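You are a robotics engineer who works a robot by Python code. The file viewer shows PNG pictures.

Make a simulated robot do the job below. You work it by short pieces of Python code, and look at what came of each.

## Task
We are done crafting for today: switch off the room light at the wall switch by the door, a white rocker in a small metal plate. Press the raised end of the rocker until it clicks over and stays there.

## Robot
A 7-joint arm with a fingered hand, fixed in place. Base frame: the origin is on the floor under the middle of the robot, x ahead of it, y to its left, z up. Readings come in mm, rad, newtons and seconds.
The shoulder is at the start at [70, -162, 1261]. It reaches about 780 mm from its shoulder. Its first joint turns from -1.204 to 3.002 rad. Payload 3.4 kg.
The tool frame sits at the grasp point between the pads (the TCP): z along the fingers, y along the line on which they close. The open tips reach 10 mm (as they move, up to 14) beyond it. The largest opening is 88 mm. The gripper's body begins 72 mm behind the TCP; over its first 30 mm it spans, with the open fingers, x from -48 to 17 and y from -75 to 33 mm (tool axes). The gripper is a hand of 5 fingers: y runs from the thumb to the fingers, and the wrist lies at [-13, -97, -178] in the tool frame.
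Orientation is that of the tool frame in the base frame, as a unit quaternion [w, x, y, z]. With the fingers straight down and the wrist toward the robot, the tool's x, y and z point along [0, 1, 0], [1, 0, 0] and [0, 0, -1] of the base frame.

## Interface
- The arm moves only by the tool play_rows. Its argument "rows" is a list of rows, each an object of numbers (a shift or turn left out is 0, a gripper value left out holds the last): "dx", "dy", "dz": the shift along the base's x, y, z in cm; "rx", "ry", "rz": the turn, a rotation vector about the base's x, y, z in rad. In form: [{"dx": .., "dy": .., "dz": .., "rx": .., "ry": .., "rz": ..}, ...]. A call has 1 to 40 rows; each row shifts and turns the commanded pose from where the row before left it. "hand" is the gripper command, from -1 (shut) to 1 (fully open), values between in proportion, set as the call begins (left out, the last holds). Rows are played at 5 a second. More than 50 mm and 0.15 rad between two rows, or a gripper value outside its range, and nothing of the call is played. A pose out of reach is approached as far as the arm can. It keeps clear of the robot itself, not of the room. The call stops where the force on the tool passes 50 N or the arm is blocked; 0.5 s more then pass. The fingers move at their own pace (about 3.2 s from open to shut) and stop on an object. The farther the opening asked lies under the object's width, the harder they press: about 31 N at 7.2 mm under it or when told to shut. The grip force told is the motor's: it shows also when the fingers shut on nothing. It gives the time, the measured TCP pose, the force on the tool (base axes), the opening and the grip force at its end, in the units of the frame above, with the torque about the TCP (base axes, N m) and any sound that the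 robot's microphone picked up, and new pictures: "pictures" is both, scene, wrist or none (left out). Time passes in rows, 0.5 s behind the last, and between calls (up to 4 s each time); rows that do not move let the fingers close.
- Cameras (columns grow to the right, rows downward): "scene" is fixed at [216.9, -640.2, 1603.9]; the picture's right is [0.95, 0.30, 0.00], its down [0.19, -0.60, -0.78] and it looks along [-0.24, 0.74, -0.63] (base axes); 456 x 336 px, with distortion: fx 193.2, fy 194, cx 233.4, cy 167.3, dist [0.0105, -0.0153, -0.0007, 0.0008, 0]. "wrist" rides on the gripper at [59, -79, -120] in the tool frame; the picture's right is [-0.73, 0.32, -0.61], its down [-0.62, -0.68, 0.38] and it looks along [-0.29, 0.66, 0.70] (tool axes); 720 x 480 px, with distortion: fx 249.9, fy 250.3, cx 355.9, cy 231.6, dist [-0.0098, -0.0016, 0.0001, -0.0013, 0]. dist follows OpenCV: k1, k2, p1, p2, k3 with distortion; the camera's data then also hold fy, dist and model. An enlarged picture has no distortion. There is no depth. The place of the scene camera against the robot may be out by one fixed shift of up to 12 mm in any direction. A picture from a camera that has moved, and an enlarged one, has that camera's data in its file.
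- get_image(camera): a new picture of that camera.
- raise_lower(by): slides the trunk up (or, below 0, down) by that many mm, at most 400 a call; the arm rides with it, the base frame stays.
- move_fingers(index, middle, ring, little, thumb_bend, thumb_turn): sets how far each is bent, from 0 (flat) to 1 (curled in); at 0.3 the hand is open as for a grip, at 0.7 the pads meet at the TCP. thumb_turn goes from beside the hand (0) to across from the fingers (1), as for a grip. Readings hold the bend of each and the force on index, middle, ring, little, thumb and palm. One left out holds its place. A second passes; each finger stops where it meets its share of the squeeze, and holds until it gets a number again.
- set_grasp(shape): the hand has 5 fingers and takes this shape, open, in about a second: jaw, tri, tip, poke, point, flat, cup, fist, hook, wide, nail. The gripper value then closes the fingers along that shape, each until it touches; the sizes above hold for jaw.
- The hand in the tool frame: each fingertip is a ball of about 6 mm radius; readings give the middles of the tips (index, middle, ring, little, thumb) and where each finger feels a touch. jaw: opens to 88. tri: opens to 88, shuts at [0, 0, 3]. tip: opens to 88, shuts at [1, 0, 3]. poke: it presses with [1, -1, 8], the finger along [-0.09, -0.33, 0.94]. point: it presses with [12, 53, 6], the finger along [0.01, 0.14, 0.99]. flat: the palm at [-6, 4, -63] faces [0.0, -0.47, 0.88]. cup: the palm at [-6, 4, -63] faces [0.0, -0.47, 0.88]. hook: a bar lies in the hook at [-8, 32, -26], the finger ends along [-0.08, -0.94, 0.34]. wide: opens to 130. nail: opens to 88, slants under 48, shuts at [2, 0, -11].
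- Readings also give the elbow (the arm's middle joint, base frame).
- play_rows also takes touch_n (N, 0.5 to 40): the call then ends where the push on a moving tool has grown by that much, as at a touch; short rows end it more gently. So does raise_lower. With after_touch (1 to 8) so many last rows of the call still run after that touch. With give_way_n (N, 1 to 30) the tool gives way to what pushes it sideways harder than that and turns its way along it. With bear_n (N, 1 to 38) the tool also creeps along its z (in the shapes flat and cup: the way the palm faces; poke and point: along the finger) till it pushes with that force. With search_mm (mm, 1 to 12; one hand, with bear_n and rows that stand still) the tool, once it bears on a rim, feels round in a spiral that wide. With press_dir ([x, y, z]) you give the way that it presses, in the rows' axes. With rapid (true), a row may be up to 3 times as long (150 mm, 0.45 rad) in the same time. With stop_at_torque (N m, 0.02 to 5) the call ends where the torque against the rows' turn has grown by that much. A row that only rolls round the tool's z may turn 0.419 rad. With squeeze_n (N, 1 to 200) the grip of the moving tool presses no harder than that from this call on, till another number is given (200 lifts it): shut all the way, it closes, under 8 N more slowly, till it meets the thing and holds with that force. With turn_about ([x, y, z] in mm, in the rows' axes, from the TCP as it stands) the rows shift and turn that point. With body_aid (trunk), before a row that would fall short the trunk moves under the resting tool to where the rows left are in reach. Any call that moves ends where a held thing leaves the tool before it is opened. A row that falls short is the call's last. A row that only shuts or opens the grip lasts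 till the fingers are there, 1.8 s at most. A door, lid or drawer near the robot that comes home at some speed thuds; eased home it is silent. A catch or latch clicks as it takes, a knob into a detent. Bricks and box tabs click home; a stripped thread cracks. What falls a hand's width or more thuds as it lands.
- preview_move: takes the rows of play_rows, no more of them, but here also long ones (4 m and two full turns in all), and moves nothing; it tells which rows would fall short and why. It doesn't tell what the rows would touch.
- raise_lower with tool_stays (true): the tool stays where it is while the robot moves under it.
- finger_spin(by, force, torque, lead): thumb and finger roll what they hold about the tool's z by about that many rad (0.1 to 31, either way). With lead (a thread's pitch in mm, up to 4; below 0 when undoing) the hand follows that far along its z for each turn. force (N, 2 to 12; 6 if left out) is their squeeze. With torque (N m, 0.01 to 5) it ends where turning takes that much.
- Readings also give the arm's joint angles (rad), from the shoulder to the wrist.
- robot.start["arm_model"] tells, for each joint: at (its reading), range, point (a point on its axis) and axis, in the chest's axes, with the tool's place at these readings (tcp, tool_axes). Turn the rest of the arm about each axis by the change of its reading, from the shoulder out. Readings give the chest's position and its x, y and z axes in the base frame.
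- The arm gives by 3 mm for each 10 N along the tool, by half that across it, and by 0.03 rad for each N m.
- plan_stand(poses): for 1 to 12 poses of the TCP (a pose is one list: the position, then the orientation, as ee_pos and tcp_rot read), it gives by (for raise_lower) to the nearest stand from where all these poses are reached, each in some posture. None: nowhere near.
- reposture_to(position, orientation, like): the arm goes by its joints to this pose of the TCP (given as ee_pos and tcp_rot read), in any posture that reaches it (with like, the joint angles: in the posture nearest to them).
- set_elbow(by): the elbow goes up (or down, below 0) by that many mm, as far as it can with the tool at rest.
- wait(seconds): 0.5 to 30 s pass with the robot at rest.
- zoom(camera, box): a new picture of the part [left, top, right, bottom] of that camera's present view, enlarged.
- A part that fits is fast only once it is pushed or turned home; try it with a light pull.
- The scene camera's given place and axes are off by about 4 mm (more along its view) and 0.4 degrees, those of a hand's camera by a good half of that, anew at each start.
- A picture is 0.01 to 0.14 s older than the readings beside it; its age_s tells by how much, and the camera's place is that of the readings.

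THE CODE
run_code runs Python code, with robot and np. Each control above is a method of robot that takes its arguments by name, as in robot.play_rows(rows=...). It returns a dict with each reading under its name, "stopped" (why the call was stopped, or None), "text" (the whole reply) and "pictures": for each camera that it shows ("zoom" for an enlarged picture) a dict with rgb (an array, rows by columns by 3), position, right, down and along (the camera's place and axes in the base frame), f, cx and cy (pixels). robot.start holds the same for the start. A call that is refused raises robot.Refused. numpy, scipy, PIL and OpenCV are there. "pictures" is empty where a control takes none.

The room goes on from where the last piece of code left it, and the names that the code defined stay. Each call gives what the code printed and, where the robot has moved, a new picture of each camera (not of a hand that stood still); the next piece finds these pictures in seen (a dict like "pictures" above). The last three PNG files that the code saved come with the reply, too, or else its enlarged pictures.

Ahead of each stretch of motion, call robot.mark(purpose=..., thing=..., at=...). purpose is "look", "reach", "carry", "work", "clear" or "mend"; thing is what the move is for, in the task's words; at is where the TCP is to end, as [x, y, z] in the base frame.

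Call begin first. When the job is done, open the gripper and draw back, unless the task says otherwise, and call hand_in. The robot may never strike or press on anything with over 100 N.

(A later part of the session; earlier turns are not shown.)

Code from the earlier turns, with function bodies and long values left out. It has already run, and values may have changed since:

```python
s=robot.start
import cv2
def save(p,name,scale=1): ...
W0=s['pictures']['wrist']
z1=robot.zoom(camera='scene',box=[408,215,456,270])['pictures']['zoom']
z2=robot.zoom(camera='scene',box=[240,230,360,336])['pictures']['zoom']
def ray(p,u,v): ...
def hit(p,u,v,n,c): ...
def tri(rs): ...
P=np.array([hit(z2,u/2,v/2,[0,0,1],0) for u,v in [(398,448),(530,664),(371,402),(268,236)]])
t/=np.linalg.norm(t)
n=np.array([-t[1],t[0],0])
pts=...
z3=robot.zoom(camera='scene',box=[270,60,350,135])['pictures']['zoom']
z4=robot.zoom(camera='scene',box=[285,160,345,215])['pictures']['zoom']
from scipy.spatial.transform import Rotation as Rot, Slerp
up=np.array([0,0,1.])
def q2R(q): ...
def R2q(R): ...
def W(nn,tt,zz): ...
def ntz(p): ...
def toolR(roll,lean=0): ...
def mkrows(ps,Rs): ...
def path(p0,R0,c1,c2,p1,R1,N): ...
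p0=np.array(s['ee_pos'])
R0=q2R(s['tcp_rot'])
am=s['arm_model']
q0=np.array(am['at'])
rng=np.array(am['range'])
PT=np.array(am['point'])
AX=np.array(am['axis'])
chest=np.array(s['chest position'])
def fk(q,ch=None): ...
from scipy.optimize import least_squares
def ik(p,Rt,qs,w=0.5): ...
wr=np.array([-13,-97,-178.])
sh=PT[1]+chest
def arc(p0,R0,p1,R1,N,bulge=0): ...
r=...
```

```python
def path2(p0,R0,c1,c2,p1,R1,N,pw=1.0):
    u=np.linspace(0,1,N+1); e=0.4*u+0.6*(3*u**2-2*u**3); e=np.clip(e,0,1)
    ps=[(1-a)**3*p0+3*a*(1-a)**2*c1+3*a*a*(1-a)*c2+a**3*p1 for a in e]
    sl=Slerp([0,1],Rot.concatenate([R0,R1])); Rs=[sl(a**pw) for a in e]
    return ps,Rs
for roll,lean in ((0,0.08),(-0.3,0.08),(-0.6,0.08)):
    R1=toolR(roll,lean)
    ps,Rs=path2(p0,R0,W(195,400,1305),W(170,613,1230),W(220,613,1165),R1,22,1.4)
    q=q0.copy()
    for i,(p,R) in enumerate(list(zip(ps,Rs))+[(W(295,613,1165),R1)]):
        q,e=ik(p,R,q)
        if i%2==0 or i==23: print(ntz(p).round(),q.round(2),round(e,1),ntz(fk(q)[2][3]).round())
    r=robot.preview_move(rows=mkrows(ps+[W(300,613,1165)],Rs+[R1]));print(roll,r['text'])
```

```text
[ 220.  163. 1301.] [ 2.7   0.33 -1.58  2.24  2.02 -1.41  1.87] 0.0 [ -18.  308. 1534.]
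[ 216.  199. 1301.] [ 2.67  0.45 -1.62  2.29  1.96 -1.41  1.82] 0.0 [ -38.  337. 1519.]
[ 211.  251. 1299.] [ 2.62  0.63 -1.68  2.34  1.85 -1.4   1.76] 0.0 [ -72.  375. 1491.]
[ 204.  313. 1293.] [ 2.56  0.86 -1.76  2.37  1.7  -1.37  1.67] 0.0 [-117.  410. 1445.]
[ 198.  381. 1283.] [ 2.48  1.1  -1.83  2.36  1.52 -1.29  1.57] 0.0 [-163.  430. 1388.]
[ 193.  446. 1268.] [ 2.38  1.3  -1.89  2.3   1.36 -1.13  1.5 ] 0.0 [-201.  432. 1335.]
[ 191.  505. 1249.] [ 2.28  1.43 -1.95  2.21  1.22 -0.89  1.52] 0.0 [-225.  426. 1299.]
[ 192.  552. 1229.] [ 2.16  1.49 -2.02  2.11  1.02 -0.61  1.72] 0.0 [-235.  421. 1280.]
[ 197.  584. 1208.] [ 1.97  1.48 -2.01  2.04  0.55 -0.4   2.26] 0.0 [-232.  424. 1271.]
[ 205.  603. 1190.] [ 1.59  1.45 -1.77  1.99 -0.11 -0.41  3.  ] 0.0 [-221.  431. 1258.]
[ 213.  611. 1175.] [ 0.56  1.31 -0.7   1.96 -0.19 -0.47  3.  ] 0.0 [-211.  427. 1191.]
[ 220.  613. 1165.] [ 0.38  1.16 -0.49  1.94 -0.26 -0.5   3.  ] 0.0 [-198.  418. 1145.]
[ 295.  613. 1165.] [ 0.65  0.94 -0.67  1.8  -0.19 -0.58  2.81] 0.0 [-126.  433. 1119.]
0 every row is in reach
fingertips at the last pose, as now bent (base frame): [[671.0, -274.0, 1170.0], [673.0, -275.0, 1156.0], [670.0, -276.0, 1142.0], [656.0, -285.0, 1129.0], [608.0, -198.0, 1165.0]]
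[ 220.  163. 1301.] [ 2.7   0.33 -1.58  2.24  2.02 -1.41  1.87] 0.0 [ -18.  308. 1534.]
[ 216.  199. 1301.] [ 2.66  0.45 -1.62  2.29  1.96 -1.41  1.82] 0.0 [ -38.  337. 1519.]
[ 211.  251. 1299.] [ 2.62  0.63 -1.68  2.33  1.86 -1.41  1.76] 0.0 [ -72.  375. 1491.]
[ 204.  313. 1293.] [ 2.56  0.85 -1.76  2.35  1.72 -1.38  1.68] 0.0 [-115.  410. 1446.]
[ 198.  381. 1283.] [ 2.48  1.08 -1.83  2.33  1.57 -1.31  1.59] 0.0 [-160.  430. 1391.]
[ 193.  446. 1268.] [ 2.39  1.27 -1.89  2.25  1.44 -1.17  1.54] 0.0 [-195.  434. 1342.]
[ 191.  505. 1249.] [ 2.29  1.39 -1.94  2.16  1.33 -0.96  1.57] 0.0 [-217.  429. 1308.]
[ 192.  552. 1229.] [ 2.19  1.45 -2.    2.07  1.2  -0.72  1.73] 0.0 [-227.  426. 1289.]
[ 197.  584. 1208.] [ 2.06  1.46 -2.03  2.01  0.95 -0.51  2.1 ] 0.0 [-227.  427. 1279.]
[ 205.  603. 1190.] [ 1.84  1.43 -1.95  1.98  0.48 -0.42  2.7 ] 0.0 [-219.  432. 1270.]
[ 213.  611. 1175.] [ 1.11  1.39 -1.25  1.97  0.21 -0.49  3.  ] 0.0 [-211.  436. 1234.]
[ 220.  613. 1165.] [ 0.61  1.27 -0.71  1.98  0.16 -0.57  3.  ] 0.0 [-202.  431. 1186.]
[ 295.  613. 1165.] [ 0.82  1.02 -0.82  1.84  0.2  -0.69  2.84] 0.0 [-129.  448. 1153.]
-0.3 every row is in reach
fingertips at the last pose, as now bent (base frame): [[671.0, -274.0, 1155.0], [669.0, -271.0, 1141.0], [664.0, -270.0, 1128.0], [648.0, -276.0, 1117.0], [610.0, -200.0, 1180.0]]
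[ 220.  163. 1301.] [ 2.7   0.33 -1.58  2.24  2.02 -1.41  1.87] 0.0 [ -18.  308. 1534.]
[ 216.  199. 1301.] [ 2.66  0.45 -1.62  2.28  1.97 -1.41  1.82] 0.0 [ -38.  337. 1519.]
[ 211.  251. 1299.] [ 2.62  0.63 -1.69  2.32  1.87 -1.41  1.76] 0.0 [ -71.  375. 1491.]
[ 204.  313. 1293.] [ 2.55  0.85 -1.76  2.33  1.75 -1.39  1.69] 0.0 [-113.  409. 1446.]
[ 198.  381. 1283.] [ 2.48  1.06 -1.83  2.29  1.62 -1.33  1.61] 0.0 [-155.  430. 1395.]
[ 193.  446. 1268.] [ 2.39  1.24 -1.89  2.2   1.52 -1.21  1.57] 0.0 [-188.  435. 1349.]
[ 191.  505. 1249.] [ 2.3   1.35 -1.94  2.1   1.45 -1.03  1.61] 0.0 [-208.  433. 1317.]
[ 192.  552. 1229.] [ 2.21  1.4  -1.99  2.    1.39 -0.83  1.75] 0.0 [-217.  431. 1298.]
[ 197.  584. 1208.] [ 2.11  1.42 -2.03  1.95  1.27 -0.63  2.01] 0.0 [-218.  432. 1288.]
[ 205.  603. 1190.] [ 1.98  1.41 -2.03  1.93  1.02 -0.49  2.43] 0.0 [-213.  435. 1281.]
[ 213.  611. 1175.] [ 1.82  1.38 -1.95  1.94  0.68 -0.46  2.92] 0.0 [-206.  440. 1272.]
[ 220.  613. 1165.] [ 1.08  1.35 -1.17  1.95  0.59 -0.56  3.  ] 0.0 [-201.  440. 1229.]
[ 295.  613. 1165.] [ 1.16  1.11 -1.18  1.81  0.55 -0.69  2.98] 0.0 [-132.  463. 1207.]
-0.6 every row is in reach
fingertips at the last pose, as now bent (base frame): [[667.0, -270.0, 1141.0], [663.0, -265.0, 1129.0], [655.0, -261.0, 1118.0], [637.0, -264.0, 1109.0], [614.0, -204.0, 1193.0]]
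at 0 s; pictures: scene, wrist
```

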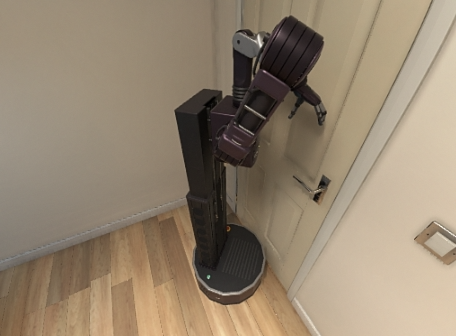

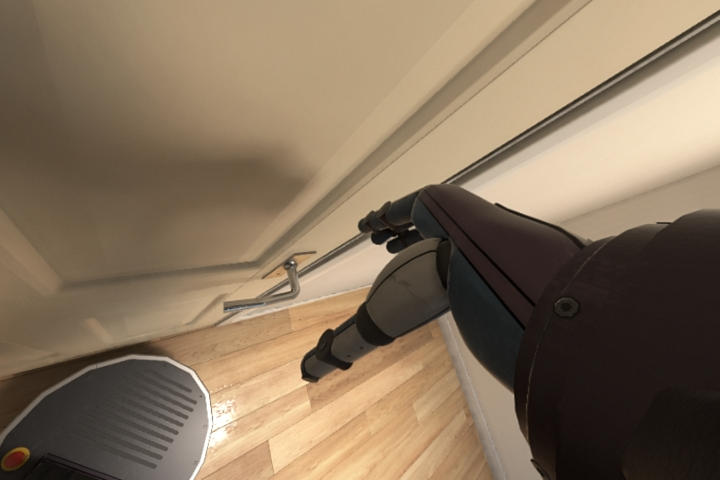

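```python
def toolR2(roll,lean,pitch):
    return Rot.from_rotvec(-pitch*t)*toolR(roll,lean)
for roll,lean,pitch in ((0,0.08,0.2),(0,0.05,0.28),(0.3,0.05,0.25)):
    R1=toolR2(roll,lean,pitch); print('z',ntz(R1.apply([0,0,1])),'finger',ntz(R1.apply([-0.09,-0.33,0.94])))
    ps,Rs=path2(p0,R0,W(205,400,1305),W(180,613,1225),W(220,613,1168),R1,20,1.25)
    q=q0.copy()
    for i,(p,R) in enumerate(list(zip(ps,Rs))+[(W(295,613,1165),R1)]):
        q,e=ik(p,R,q)
        if i%2==0 or i==21: print(ntz(p).round(),q.round(2),round(e,1),ntz(fk(q)[2][3]).round())
    rows=mkrows(ps,Rs)
    print(max(np.linalg.norm([r['dx'],r['dy'],r['dz']]) for r in rows),max(np.linalg.norm([r['rx'],r['ry'],r['rz']]) for r in rows))
    r=robot.preview_move(rows=mkrows(ps+[W(300,613,1165)],Rs+[R1]));print(roll,r['text'])
```

```text
z [ 0.977  0.08  -0.198] finger [ 0.926 -0.254 -0.28 ]
[ 220.  163. 1301.] [ 2.7   0.33 -1.58  2.24  2.02 -1.41  1.87] 0.0 [ -18.  308. 1534.]
[ 217.  203. 1301.] [ 2.66  0.47 -1.63  2.29  1.95 -1.41  1.83] 0.0 [ -41.  340. 1518.]
[ 213.  263. 1298.] [ 2.61  0.67 -1.7   2.35  1.81 -1.39  1.77] 0.0 [ -79.  381. 1484.]
[ 208.  333. 1290.] [ 2.54  0.91 -1.79  2.37  1.62 -1.35  1.69] 0.0 [-126.  417. 1432.]
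[ 203.  407. 1276.] [ 2.45  1.15 -1.87  2.34  1.43 -1.24  1.6 ] 0.0 [-172.  433. 1373.]
[ 199.  477. 1257.] [ 2.34  1.32 -1.94  2.25  1.25 -1.05  1.58] 0.0 [-204.  433. 1325.]
[ 198.  535. 1236.] [ 2.22  1.42 -1.99  2.15  1.08 -0.81  1.68] 0.0 [-221.  429. 1297.]
[ 201.  576. 1213.] [ 2.08  1.44 -2.03  2.06  0.81 -0.59  1.98] 0.0 [-223.  429. 1283.]
[ 207.  601. 1193.] [ 1.88  1.42 -1.97  2.01  0.38 -0.49  2.5 ] 0.0 [-217.  434. 1273.]
[ 214.  611. 1178.] [ 1.68  1.39 -1.88  1.99  0.   -0.53  2.96] 0.0 [-206.  440. 1263.]
[ 220.  613. 1168.] [ 1.08  1.35 -1.26  1.98 -0.08 -0.6   3.  ] 0.0 [-201.  440. 1225.]
[ 295.  613. 1165.] [ 1.16  1.11 -1.3   1.84 -0.02 -0.69  2.9 ] 0.0 [-133.  462. 1204.]
3.787537353340726 0.11148245572876209
0 every row is in reach
fingertips at the last pose, as now bent (base frame): [[672.0, -274.0, 1170.0], [671.0, -276.0, 1156.0], [667.0, -280.0, 1143.0], [652.0, -290.0, 1134.0], [608.0, -198.0, 1164.0]]
z [ 0.96   0.05  -0.276] finger [ 0.893 -0.283 -0.351]
[ 220.  163. 1301.] [ 2.7   0.33 -1.58  2.24  2.02 -1.41  1.87] 0.0 [ -18.  308. 1534.]
[ 217.  203. 1301.] [ 2.66  0.46 -1.63  2.29  1.95 -1.41  1.83] 0.0 [ -40.  340. 1518.]
[ 213.  263. 1298.] [ 2.61  0.66 -1.71  2.35  1.81 -1.4   1.77] 0.0 [ -78.  381. 1485.]
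[ 208.  333. 1290.] [ 2.54  0.9  -1.79  2.36  1.63 -1.36  1.68] 0.0 [-124.  416. 1434.]
[ 203.  407. 1276.] [ 2.45  1.13 -1.87  2.32  1.45 -1.26  1.58] 0.0 [-168.  433. 1376.]
[ 199.  477. 1257.] [ 2.34  1.3  -1.93  2.23  1.29 -1.08  1.55] 0.0 [-200.  435. 1330.]
[ 198.  535. 1236.] [ 2.23  1.39 -1.99  2.13  1.14 -0.85  1.62] 0.0 [-216.  431. 1302.]
[ 201.  576. 1213.] [ 2.11  1.42 -2.03  2.04  0.93 -0.63  1.86] 0.0 [-219.  431. 1288.]
[ 207.  601. 1193.] [ 1.94  1.41 -1.99  1.99  0.58 -0.51  2.29] 0.0 [-215.  435. 1278.]
[ 214.  611. 1178.] [ 1.75  1.39 -1.9   1.97  0.21 -0.51  2.74] 0.0 [-206.  440. 1267.]
[ 220.  613. 1168.] [ 1.61  1.36 -1.83  1.97  0.   -0.56  3.  ] 0.0 [-198.  444. 1258.]
[ 295.  613. 1165.] [ 1.54  1.12 -1.75  1.83  0.03 -0.66  3.  ] 0.0 [-129.  468. 1253.]
3.787537353340726 0.10604520747495962
0 every row is in reach
fingertips at the last pose, as now bent (base frame): [[673.0, -273.0, 1170.0], [672.0, -276.0, 1156.0], [667.0, -280.0, 1143.0], [651.0, -291.0, 1135.0], [607.0, -199.0, 1164.0]]
z [ 0.971  0.048 -0.233] finger [ 0.884 -0.243 -0.401]
[ 220.  163. 1301.] [ 2.7   0.33 -1.58  2.24  2.02 -1.41  1.87] 0.0 [ -18.  308. 1534.]
[ 217.  203. 1301.] [ 2.66  0.47 -1.63  2.3   1.94 -1.41  1.82] 0.0 [ -41.  340. 1518.]
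[ 213.  263. 1298.] [ 2.61  0.67 -1.7   2.36  1.8  -1.39  1.75] 0.0 [ -79.  381. 1484.]
[ 208.  333. 1290.] [ 2.53  0.92 -1.79  2.39  1.6  -1.34  1.65] 0.0 [-127.  417. 1431.]
[ 203.  407. 1276.] [ 2.44  1.16 -1.87  2.36  1.39 -1.22  1.53] 0.0 [-174.  434. 1369.]
[ 199.  477. 1257.] [ 2.33  1.35 -1.93  2.27  1.21 -1.    1.46] 0.0 [-209.  432. 1320.]
[ 198.  535. 1236.] [ 2.2   1.44 -2.    2.16  1.03 -0.72  1.53] 0.0 [-226.  427. 1291.]
[ 201.  576. 1213.] [ 2.05  1.46 -2.02  2.05  0.7  -0.46  1.86] 0.0 [-228.  426. 1278.]
[ 207.  601. 1193.] [ 1.75  1.44 -1.88  1.98  0.08 -0.36  2.52] 0.0 [-220.  432. 1266.]
[ 214.  611. 1178.] [ 1.39  1.4  -1.61  1.93 -0.37 -0.43  3.  ] 0.0 [-210.  437. 1247.]
[ 220.  613. 1168.] [ 0.79  1.33 -0.99  1.92 -0.44 -0.46  3.  ] 0.0 [-205.  434. 1205.]
[ 295.  613. 1165.] [ 0.97  1.1  -1.11  1.78 -0.3  -0.53  2.79] 0.0 [-138.  455. 1180.]
3.787537353340726 0.10019008597452121
0.3 every row is in reach
fingertips at the last pose, as now bent (base frame): [[673.0, -268.0, 1184.0], [675.0, -273.0, 1171.0], [673.0, -280.0, 1158.0], [661.0, -294.0, 1150.0], [606.0, -203.0, 1150.0]]
at 0 s; pictures: scene, wrist
```

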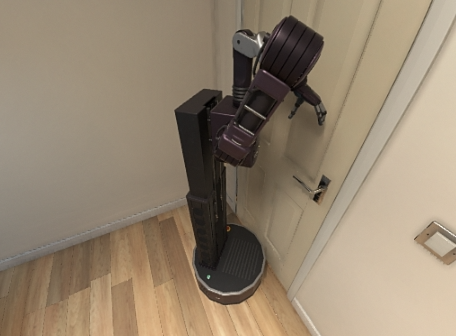

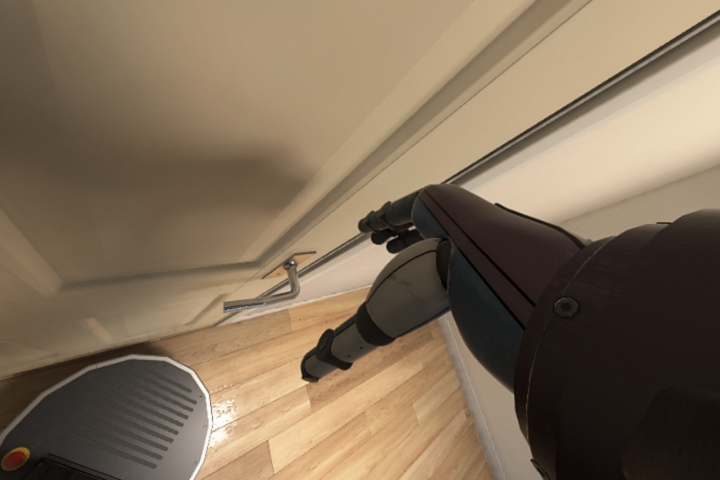

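```python
R1=toolR2(0,0.08,0.2); p1=W(220,613,1168)
ps,Rs=path2(p0,R0,W(205,400,1305),W(180,613,1225),p1,R1,20,1.25)
robot.mark(purpose='reach',thing='raised end of the light switch rocker',at=p1.tolist())
r=robot.set_grasp(shape='poke');print(r['fingertips'],r['stopped'])
r=robot.play_rows(rows=mkrows(ps,Rs));print(r['text']);print(ntz(r['ee_pos']))
```

```text
[[0.7, 4.9, 3.7], [-8.8, -2.4, -37.8], [-20.5, -5.6, -43.5], [-32.3, -6.3, -46.9], [9.9, 0.6, -30.8]] None
clock: 6.1
ee_pos: [580.5, -294.1, 1167.3]
tcp_rot: [-0.204, 0.729, 0.263, 0.599]
contact_force: [-0.9, 0.0, 1.2]
wrist_torque: [0.01, 0.03, 0.0]
opening: 0.0
finger_force: 0.1
shape: poke
bend: [0.71, 0.93, 0.95, 0.96, 1.0, 1.0]
finger forces: [0.0, 0.0, 0.0, 0.0, 0.0, 0.0]
fingertips: [[1.6, -0.3, 3.2], [-8.2, -3.0, -39.3], [-21.2, -5.5, -46.6], [-31.6, -7.7, -51.4], [5.2, -1.8, -35.1]]
joint angles: [1.161, 1.358, -1.356, 1.991, -0.087, -0.609, 3.025]
elbow: [156.7, -455.6, 1228.5]
joints allow a turn about the tool's z of: [2.793, -0.698]
trunk travel left (down, up): [-748.0, 192.0]
chest position: [-1.3, -2.6, 1261.4]
chest axes: [[1.0, 0.0, -0.0003], [0.0, 1.0, 0.0023], [0.0003, -0.0023, 1.0]]
[ 219.116  612.751 1167.3  ]
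at 6 s; pictures: scene, wrist
```

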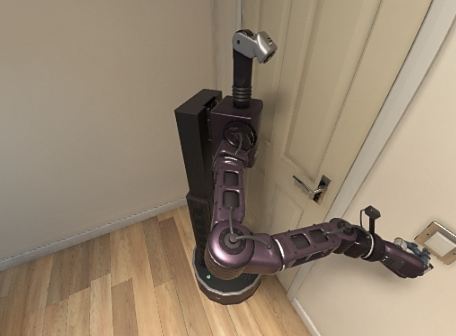

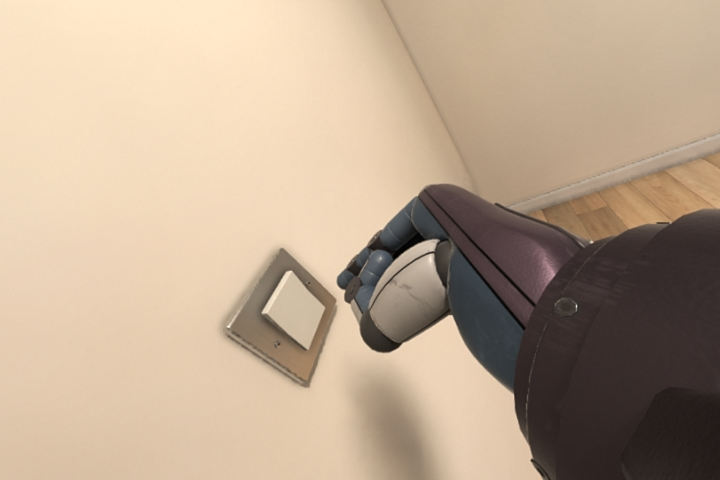

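```python
W1=seen['wrist'];S1=seen['scene']
w1=robot.zoom(camera='wrist',box=[200,235,370,400])['pictures']['zoom'];save(w1,'a.png',2)
print({k:v for k,v in w1.items() if k!='rgb'},w1['rgb'].shape)
z5=robot.zoom(camera='scene',box=[400,215,456,275])['pictures']['zoom'];save(z5,'b.png',2)
```

```text
{'position': array([ 447.4, -299.6, 1247.8]), 'right': array([-0.366, -0.725, -0.583]), 'down': array([-0.224,  0.677, -0.701]), 'along': array([ 0.903, -0.126, -0.411]), 'f': 725.6, 'cx': 566.7, 'cy': -9.9, 'age_s': 0.021} (482, 720, 3)
at 6 s; pictures: a.png, b.png
```

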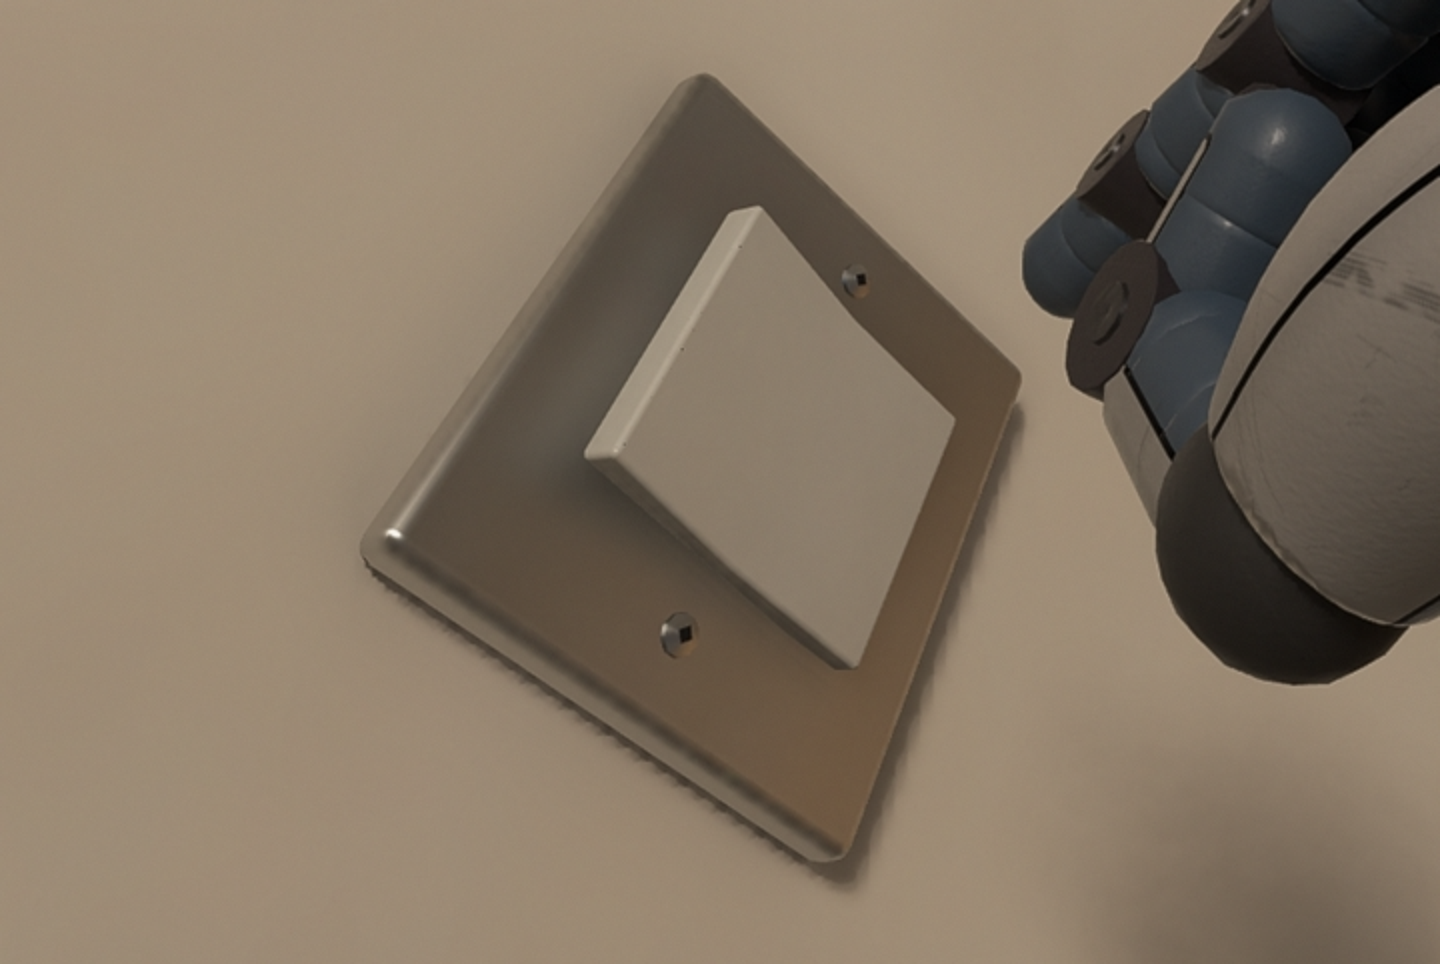

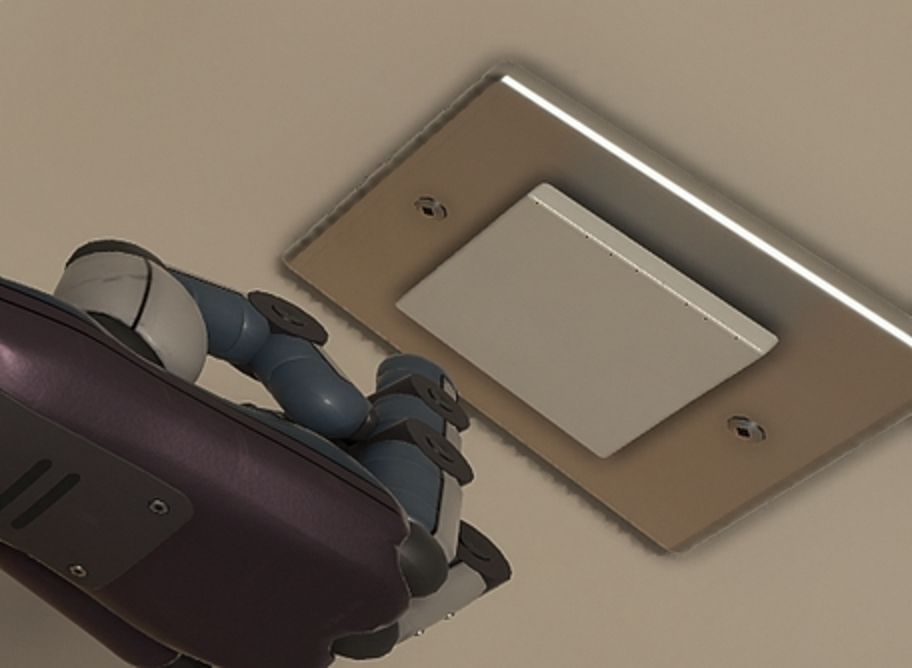

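```python
wp=dict(TL=(393,540),BL=(843,850),BR=(1018,377),s1=(683,634),s2=(859,280),rTL=(614,456),rTR=(759,208),rBL=(856,665),rBR=(954,418),rTLb=(587,453),rTRb=(730,212))
X={}
for k,(u,v) in wp.items():
    X[k],e=tri([ray(w1,u/2,v/2),ray(z1,pts[k][0]/2,pts[k][1]/2)]);print(k,ntz(X[k]).round(1),np.round(e,1), 'wrist only',ntz(hit(w1,u/2,v/2,n,X[k]@n)).round(1))
def proj(p,P):
    d=np.array(P)-p['position'];z=d@p['along'];return np.array([p['cx']+p['f']*(d@p['right'])/z,p['cy']+p.get('fy',p['f'])*(d@p['down'])/z])
tip=np.array(r['ee_pos'])+q2R(r['tcp_rot']).apply(r['fingertips'][0]);print(ntz(tip),2*proj(w1,tip),2*proj(z5,tip))
```

```text
TL [ 299.6  575.8 1187.4] [5. 5.] wrist only [ 299.6  579.6 1183.3]
BL [ 280.4  573.2 1121.9] [1.5 1.5] wrist only [ 280.4  573.6 1120. ]
BR [ 298.2  654.2 1109. ] [0.9 0.9] wrist only [ 298.2  654.7 1107.8]
s1 [ 289.2  584.1 1152.9] [3.6 3.6] wrist only [ 289.2  586.1 1149.1]
s2 [ 297.2  644.7 1148.4] [2.7 2.7] wrist only [ 297.2  646.5 1145.4]
rTL [ 285.9  594.2 1174.8] [3.7 3.7] wrist only [ 285.9  596.7 1171.2]
rTR [ 289.2  636.4 1173. ] [2.8 2.8] wrist only [ 289.2  638.4 1170.3]
rBL [ 282.8  592.3 1130. ] [2.2 2.2] wrist only [ 282.8  593.2 1127.3]
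rBR [ 291.   634.8 1124.3] [1.6 1.6] wrist only [ 291.   635.6 1122.3]
rTLb [ 290.5  594.2 1176.2] [4. 4.] wrist only [ 290.5  596.9 1172.4]
rTRb [ 295.   636.3 1174.1] [2.9 2.9] wrist only [ 295.   638.5 1171.2]
[ 222.586  612.713 1168.222] [1048.833  269.781] [448.851 411.281]
at 6 s; pictures: none, as the robot has not moved
```

```python
def projc(p,P,dp,dr):
    Rm=Rot.from_rotvec(dr);q=dict(p);q['position']=p['position']+dp
    for k in('right','down','along'):q[k]=Rm.apply(p[k])
    return proj(q,P)
keys=['s1','s2','rTL','rTR','rBL','rBR','rTLb','rTRb']
th0=p0+R0.apply(s['fingertips'][4]);mid0=p0+R0.apply(s['fingertips'][2])
print(2*proj(z3,th0),2*proj(z3,mid0))
def res(x):
    sp,sr,wp_,wr_=x[0:3],x[3:6],x[6:9],x[9:12];Pk=dict(zip(keys,x[12:].reshape(-1,3)));o=[]
    for k in keys:
        o+=list((2*projc(z1,Pk[k],sp,sr)-pts[k])/2.5);o+=list((2*projc(w1,Pk[k],wp_,wr_)-wp[k])/2.5)
    o+=list((2*projc(z5,tip,sp,sr)-[408,381])/5);o+=list((2*projc(w1,tip,wp_,wr_)-[1066,272])/6)
    o+=list((2*projc(z3,th0,sp,sr)-[277,510])/4);o+=list((2*projc(z3,mid0,sp,sr)-[549,569])/5)
    for a,b in(('s1','s2'),('rTL','rTR'),('rBL','rBR')):
        d=Pk[a]-Pk[b];o+=[d@n/0.8,d[2]/0.4]
    o+=list(sp/8)+list(sr/0.006)+list(wp_/2)+list(wr_/0.004)
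    return np.array(o)
x0=np.r_[np.zeros(12),np.concatenate([X[k] for k in keys])]
f=least_squares(res,x0);print(f.cost,f.x[:12])
C=np.sqrt(np.diag(np.linalg.inv(f.jac.T@f.jac)))
XF=dict(zip(keys,f.x[12:].reshape(-1,3)))
for i,k in enumerate(keys):print(k,ntz(XF[k]).round(1),C[12+3*i:15+3*i].round(1))
```

```text
[296.43 535.56] [564.979 596.053]
6.980089274814527 [ 7.449  0.326 -5.606 -0.005 -0.005 -0.    -1.678  1.005  2.5    0.002
  0.001 -0.   ]
s1 [ 308.3  590.7 1140.8] [1.8 1.2 1.5]
s2 [ 309.   652.7 1141. ] [2.1 1.  1.5]
rTL [ 299.2  600.5 1167.6] [1.7 1.  1.2]
rTR [ 299.5  643.6 1167.7] [1.8 0.9 1.2]
rBL [ 304.7  600.1 1113.7] [2.  1.2 1.8]
rBR [ 305.4  643.2 1113.8] [2.2 1.1 1.7]
rTLb [ 303.4  600.4 1169.3] [1.8 1.1 1.3]
rTRb [ 305.3  643.4 1168.9] [1.8 0.9 1.3]
at 6 s; pictures: none, as the robot has not moved
```

```python
p2=W(271,621,1159.5)
robot.mark(purpose='reach',thing='raised end of the light switch rocker',at=p2.tolist())
ps,Rs=path2(p1,R1,W(235,618,1163),W(252,621,1159.5),p2,R1,6)
r=robot.play_rows(rows=mkrows(ps,Rs));print(r['text']);print(ntz(r['ee_pos']))
w2=robot.zoom(camera='wrist',box=[240,210,420,400])['pictures']['zoom'];save(w2,'a.png',2)
for k in keys: print(k,2*projc(w2,XF[k],f.x[6:9],f.x[9:12]))
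```

```text
clock: 8.4
ee_pos: [622.5, -265.4, 1160.4]
tcp_rot: [-0.204, 0.729, 0.263, 0.599]
contact_force: [-0.1, 0.8, 0.0]
wrist_torque: [0.0, -0.01, -0.01]
opening: 0.0
finger_force: 0.0
shape: poke
bend: [0.71, 0.93, 0.95, 0.96, 1.0, 1.0]
finger forces: [0.0, 0.0, 0.1, 0.1, 0.1, 0.1]
fingertips: [[1.6, -0.3, 3.2], [-8.2, -3.0, -39.3], [-21.2, -5.5, -46.6], [-31.6, -7.7, -51.4], [5.2, -1.8, -35.1]]
joint angles: [0.981, 1.157, -1.098, 1.866, 0.005, -0.648, 2.812]
elbow: [199.6, -431.4, 1188.9]
joints allow a turn about the tool's z of: [2.618, -0.698]
trunk travel left (down, up): [-748.0, 192.0]
chest position: [-1.0, -2.4, 1261.7]
chest axes: [[1.0, 0.0, -0.0006], [0.0, 1.0, 0.0022], [0.0006, -0.0022, 1.0]]
[ 269.344  620.804 1160.4  ]
s1 [609.573 663.971]
s2 [758.006 302.769]
rTL [545.41 471.72]
rTR [673.505 220.95 ]
rBL [778.713 697.457]
rBR [855.732 444.102]
rTLb [514.406 469.125]
rTRb [640.638 226.168]
at 8 s; pictures: scene, wrist, a.png
```

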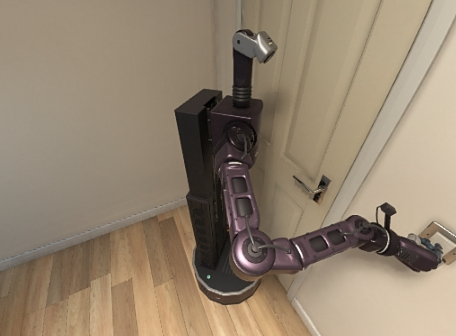

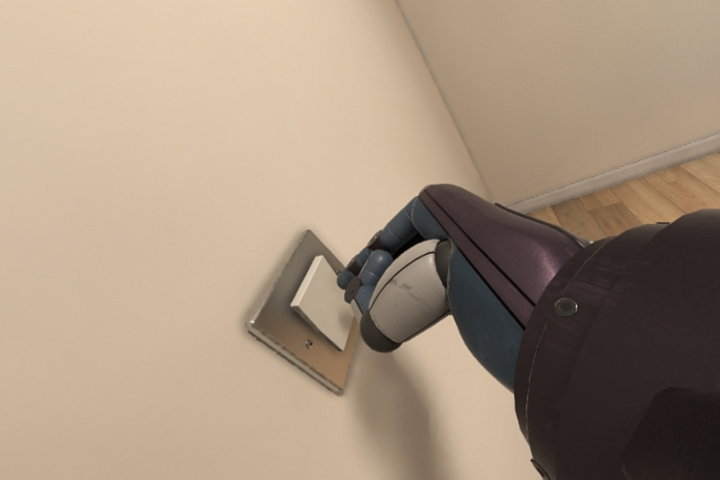

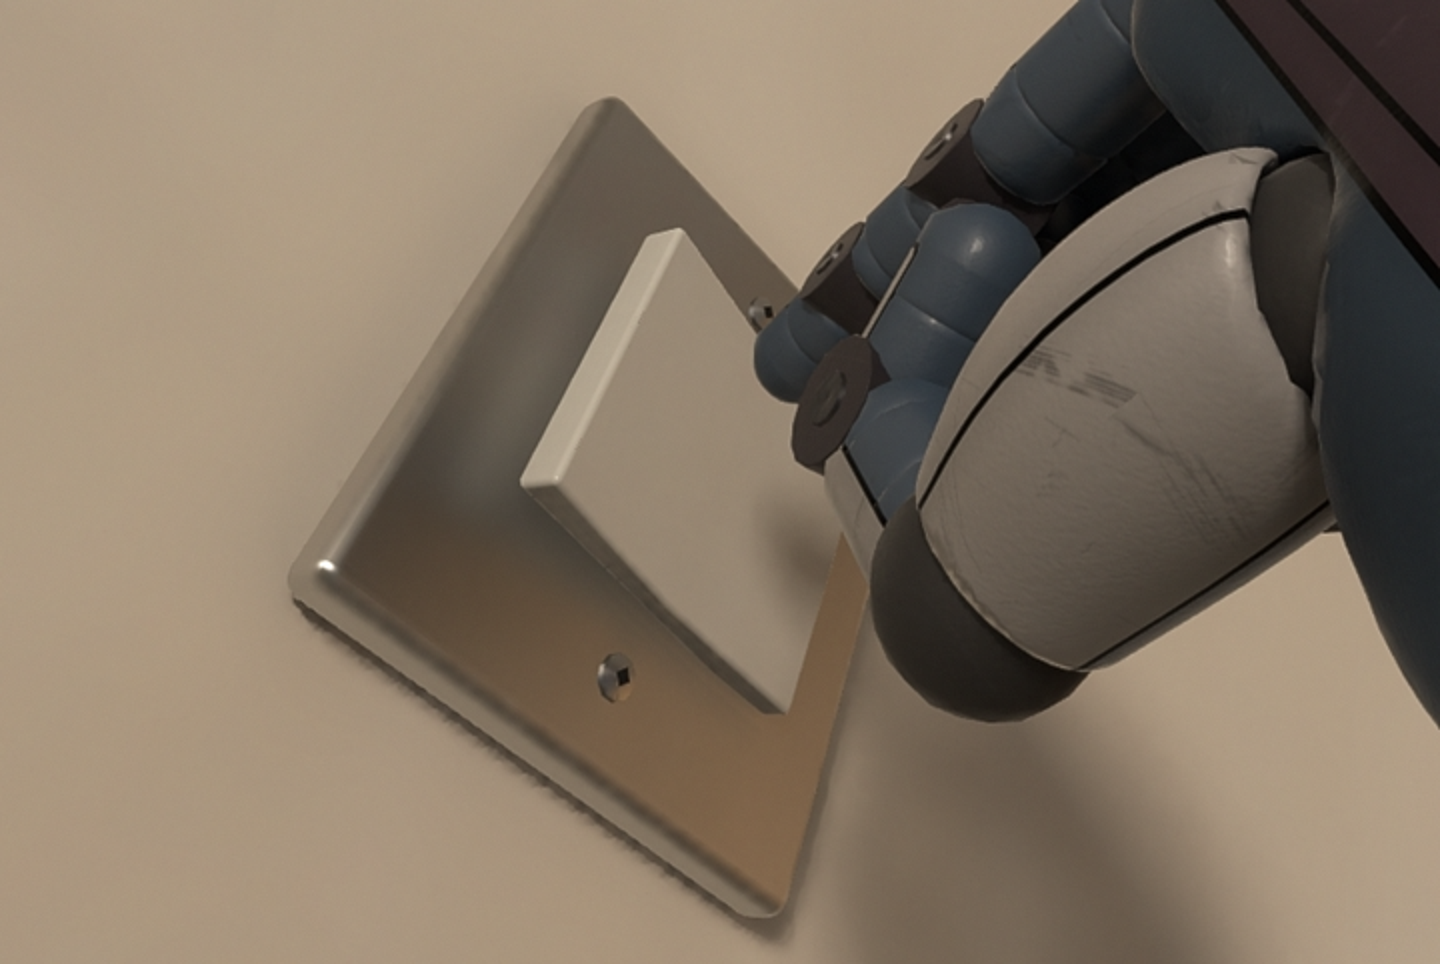

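```python
robot.mark(purpose='work',thing='raised end of the light switch rocker',at=W(298,621,1159.5).tolist())
steps=[5,5,4,3]+[2]*9
rows=[dict(dx=float(d*n[0]/10),dy=float(d*n[1]/10)) for d in steps]
r=robot.play_rows(rows=rows,touch_n=7);print(r['text']);print(ntz(r['ee_pos']),ntz(r['contact_force']))
w3=robot.zoom(camera='wrist',box=[240,210,420,400])['pictures']['zoom'];save(w3,'a.png',2)
```

```text
clock: 11.1
ee_pos: [639.5, -248.6, 1160.1]
tcp_rot: [-0.204, 0.729, 0.263, 0.599]
contact_force: [-4.4, -2.3, 0.3]
wrist_torque: [0.02, -0.01, 0.02]
opening: 0.0
finger_force: 0.1
shape: poke
bend: [0.71, 0.93, 0.95, 0.96, 1.0, 1.0]
finger forces: [4.3, 0.0, 0.1, 0.2, 0.0, 0.1]
fingertips: [[2.5, 0.7, 2.1], [-8.2, -3.0, -39.3], [-21.2, -5.5, -46.6], [-31.6, -7.7, -51.4], [5.2, -1.8, -35.1]]
touch: [[4.5, 2.6, 9.1], -, -, -, -]
joint angles: [0.915, 1.049, -0.969, 1.817, 0.056, -0.677, 2.67]
elbow: [218.7, -416.7, 1169.6]
joints allow a turn about the tool's z of: [2.618, -0.698]
trunk travel left (down, up): [-748.0, 192.0]
chest position: [-0.5, -3.7, 1261.8]
chest axes: [[1.0, 0.0002, 0.0004], [-0.0002, 1.0, 0.0027], [-0.0004, -0.0027, 1.0]]
heard: click
stopped in row 10: the force on the tool changed by as much as was asked; the commanded pose now lies on the row's line, as far along as the tool got
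[ 293.239  620.301 1160.1  ] [-4.776 -1.357  0.3  ]
at 11 s; pictures: scene, wrist, a.png
```

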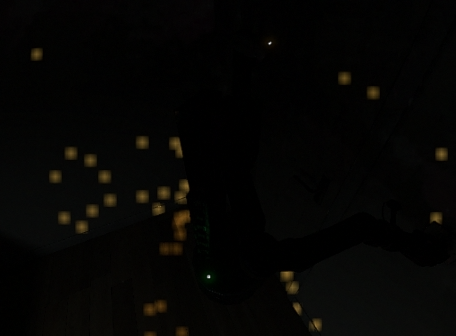

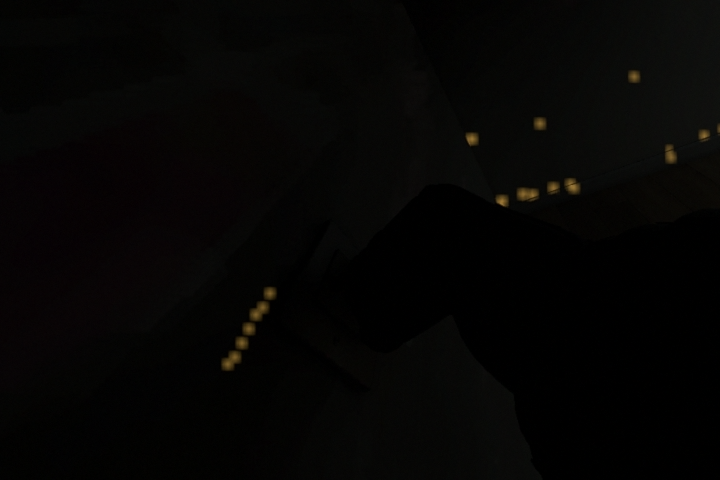

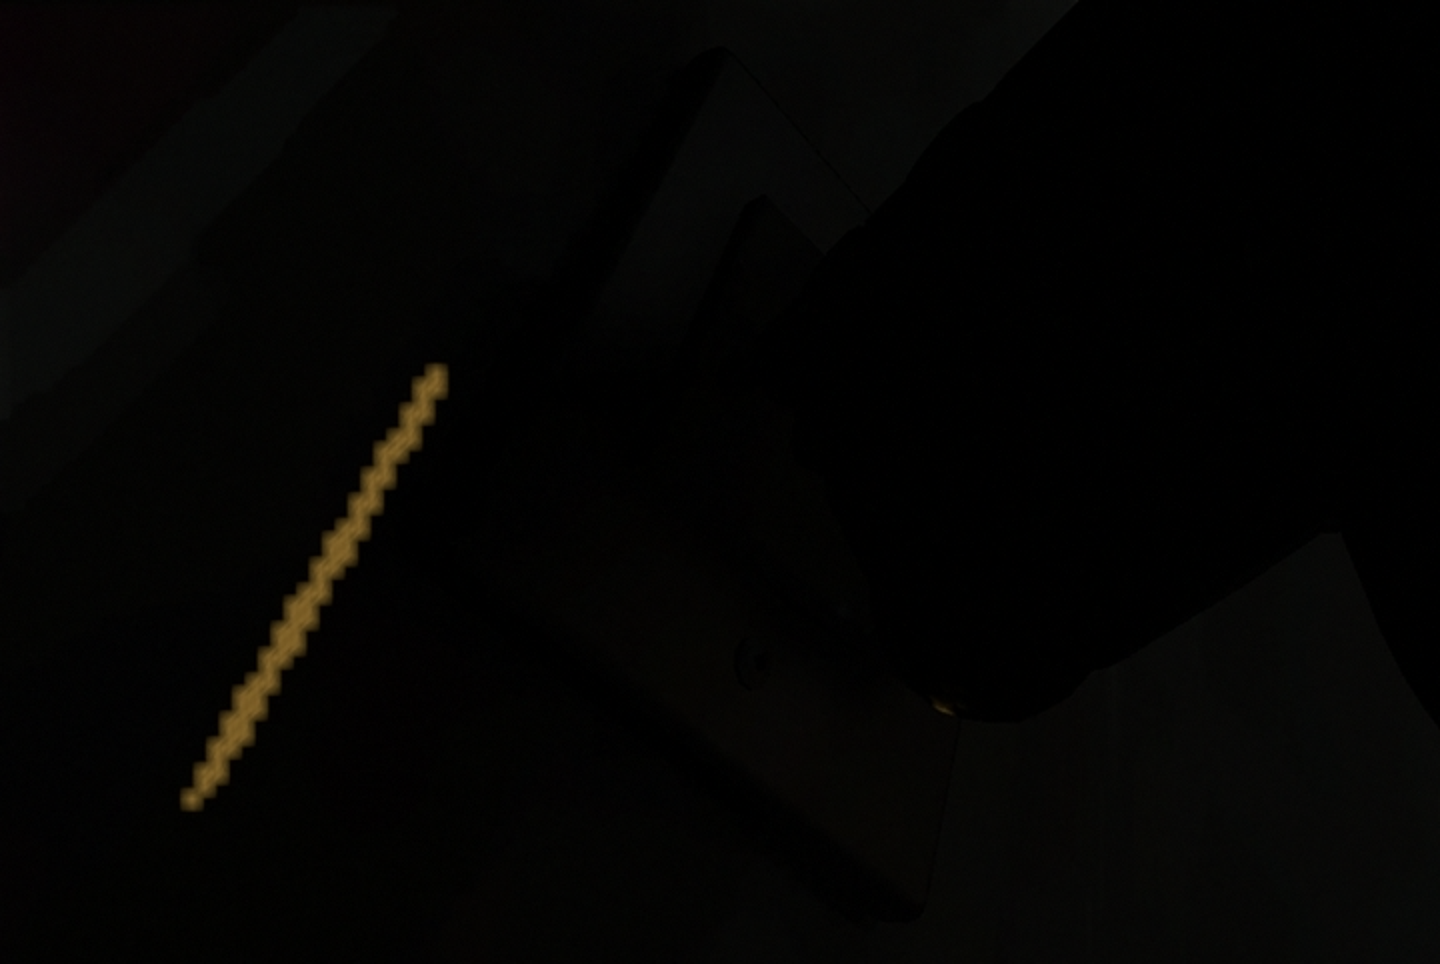

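```python
steps=[8,16,22,24,20,12]
rows=[dict(dx=float(-d*n[0]/10),dy=float(-d*n[1]/10)) for d in steps]
pv=robot.preview_move(rows=rows);print(pv['text'])
if 'every row is in reach' in pv['text']:
    robot.mark(purpose='clear',thing='light switch',at=(np.array(r['ee_pos'])-sum(steps)*n).tolist())
    r=robot.play_rows(rows=rows);print(r['text'])
    r=robot.set_grasp(shape='jaw');print(r['text']);print(ntz(r['ee_pos']))
    w4=robot.zoom(camera='wrist',box=[190,235,360,400])['pictures']['zoom']
    a=cv2.GaussianBlur(np.asarray(w4['rgb']).astype(np.float32),(0,0),1.2);print(a.mean())
    save(dict(rgb=np.clip(a/np.percentile(a,95)*220,0,255)),'a.png',2)
    for k in keys: print(k,2*projc(w4,XF[k],f.x[6:9],f.x[9:12]))
```

```text
every row is in reach
fingertips at the last pose, as now bent (base frame): [[569.0, -316.0, 1161.0], [533.0, -341.0, 1160.0], [524.0, -344.0, 1148.0], [518.0, -348.0, 1139.0], [540.0, -337.0, 1171.0]]
clock: 12.9
ee_pos: [566.6, -316.3, 1161.3]
tcp_rot: [-0.204, 0.729, 0.263, 0.599]
contact_force: [-0.4, 0.6, -0.9]
wrist_torque: [0.01, 0.0, -0.03]
opening: 0.0
finger_force: 0.1
shape: poke
bend: [0.71, 0.93, 0.95, 0.96, 1.0, 1.0]
finger forces: [0.1, 0.1, 0.0, 0.1, 0.1, 0.0]
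fingertips: [[1.8, -0.9, 1.6], [-8.2, -3.0, -39.3], [-21.2, -5.5, -46.6], [-31.6, -7.7, -51.4], [5.4, -2.6, -34.8]]
joint angles: [0.419, 1.328, -0.536, 1.991, 0.047, -0.531, 2.752]
elbow: [129.1, -459.2, 1193.5]
joints allow a turn about the tool's z of: [2.618, -2.269]
trunk travel left (down, up): [-748.0, 192.0]
chest position: [0.3, -2.4, 1261.8]
chest axes: [[1.0, 0.0, -0.0004], [0.0, 1.0, 0.0023], [0.0004, -0.0023, 1.0]]
clock: 13.8
ee_pos: [566.4, -316.8, 1161.8]
tcp_rot: [-0.204, 0.729, 0.263, 0.599]
contact_force: [0.0, -0.4, -0.1]
wrist_torque: [-0.01, 0.0, 0.04]
opening: 79.3
finger_force: 0.0
shape: jaw
bend: [0.34, 0.35, 0.36, 0.4, 0.35, 0.98]
finger forces: [0.0, 0.0, 0.0, 0.0, 0.0, 0.0]
fingertips: [[3.6, 45.2, 3.7], [-9.3, 43.8, 3.7], [-22.4, 42.1, 1.9], [-36.2, 39.9, -12.3], [0.6, -47.3, 2.0]]
joint angles: [0.419, 1.33, -0.536, 1.991, 0.047, -0.531, 2.752]
elbow: [127.8, -458.1, 1190.6]
trunk travel left (down, up): [-748.0, 192.0]
chest position: [0.2, -2.5, 1261.8]
chest axes: [[1.0, 0.0, -0.0003], [0.0, 1.0, 0.0023], [0.0003, -0.0023, 1.0]]
[ 193.268  619.531 1161.8  ]
4.674226
s1 [581.23  655.612]
s2 [780.214 308.993]
rTL [509.052 486.296]
rTR [671.976 243.611]
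rBL [759.713 684.249]
rBR [875.235 441.776]
rTLb [484.111 483.256]
rTRb [645.249 246.879]
at 14 s; pictures: scene, wrist, a.png
```

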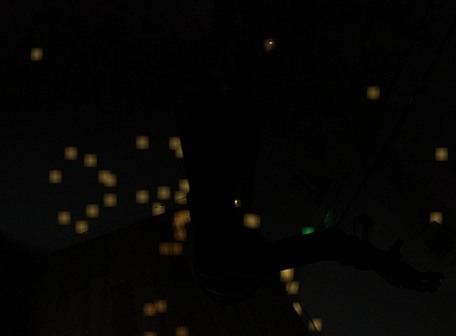

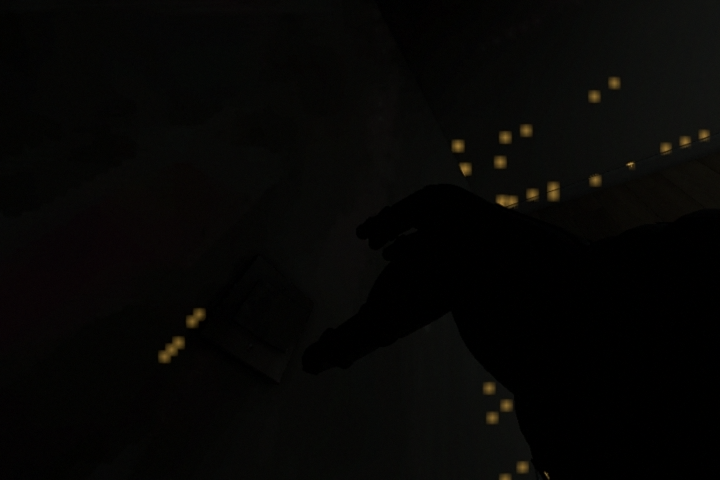

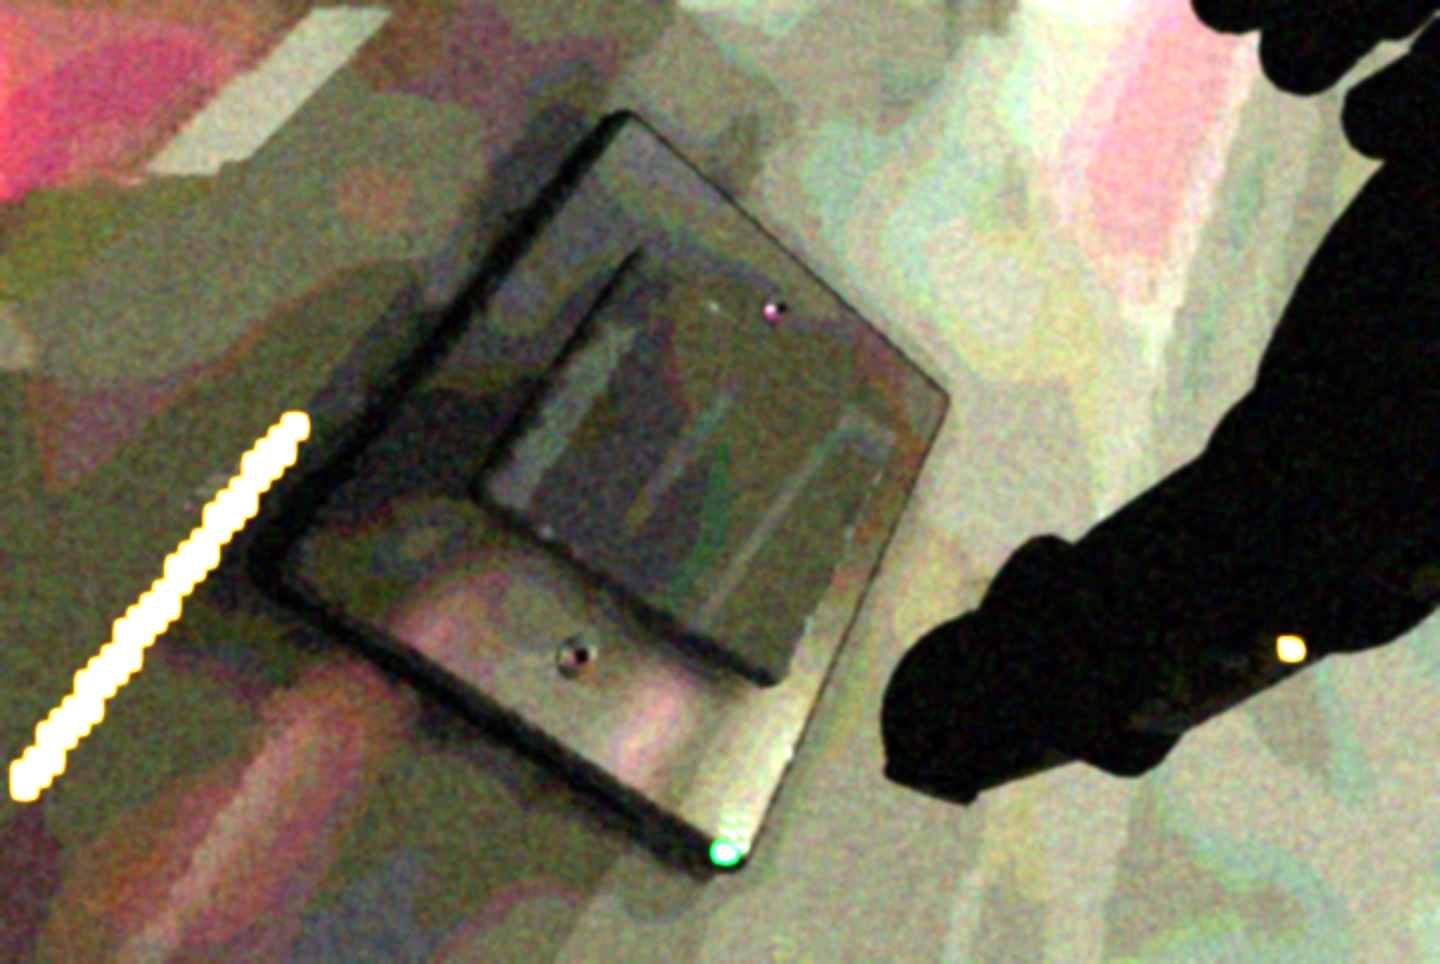

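Request:
hand_in()

```text
Handed in.
```

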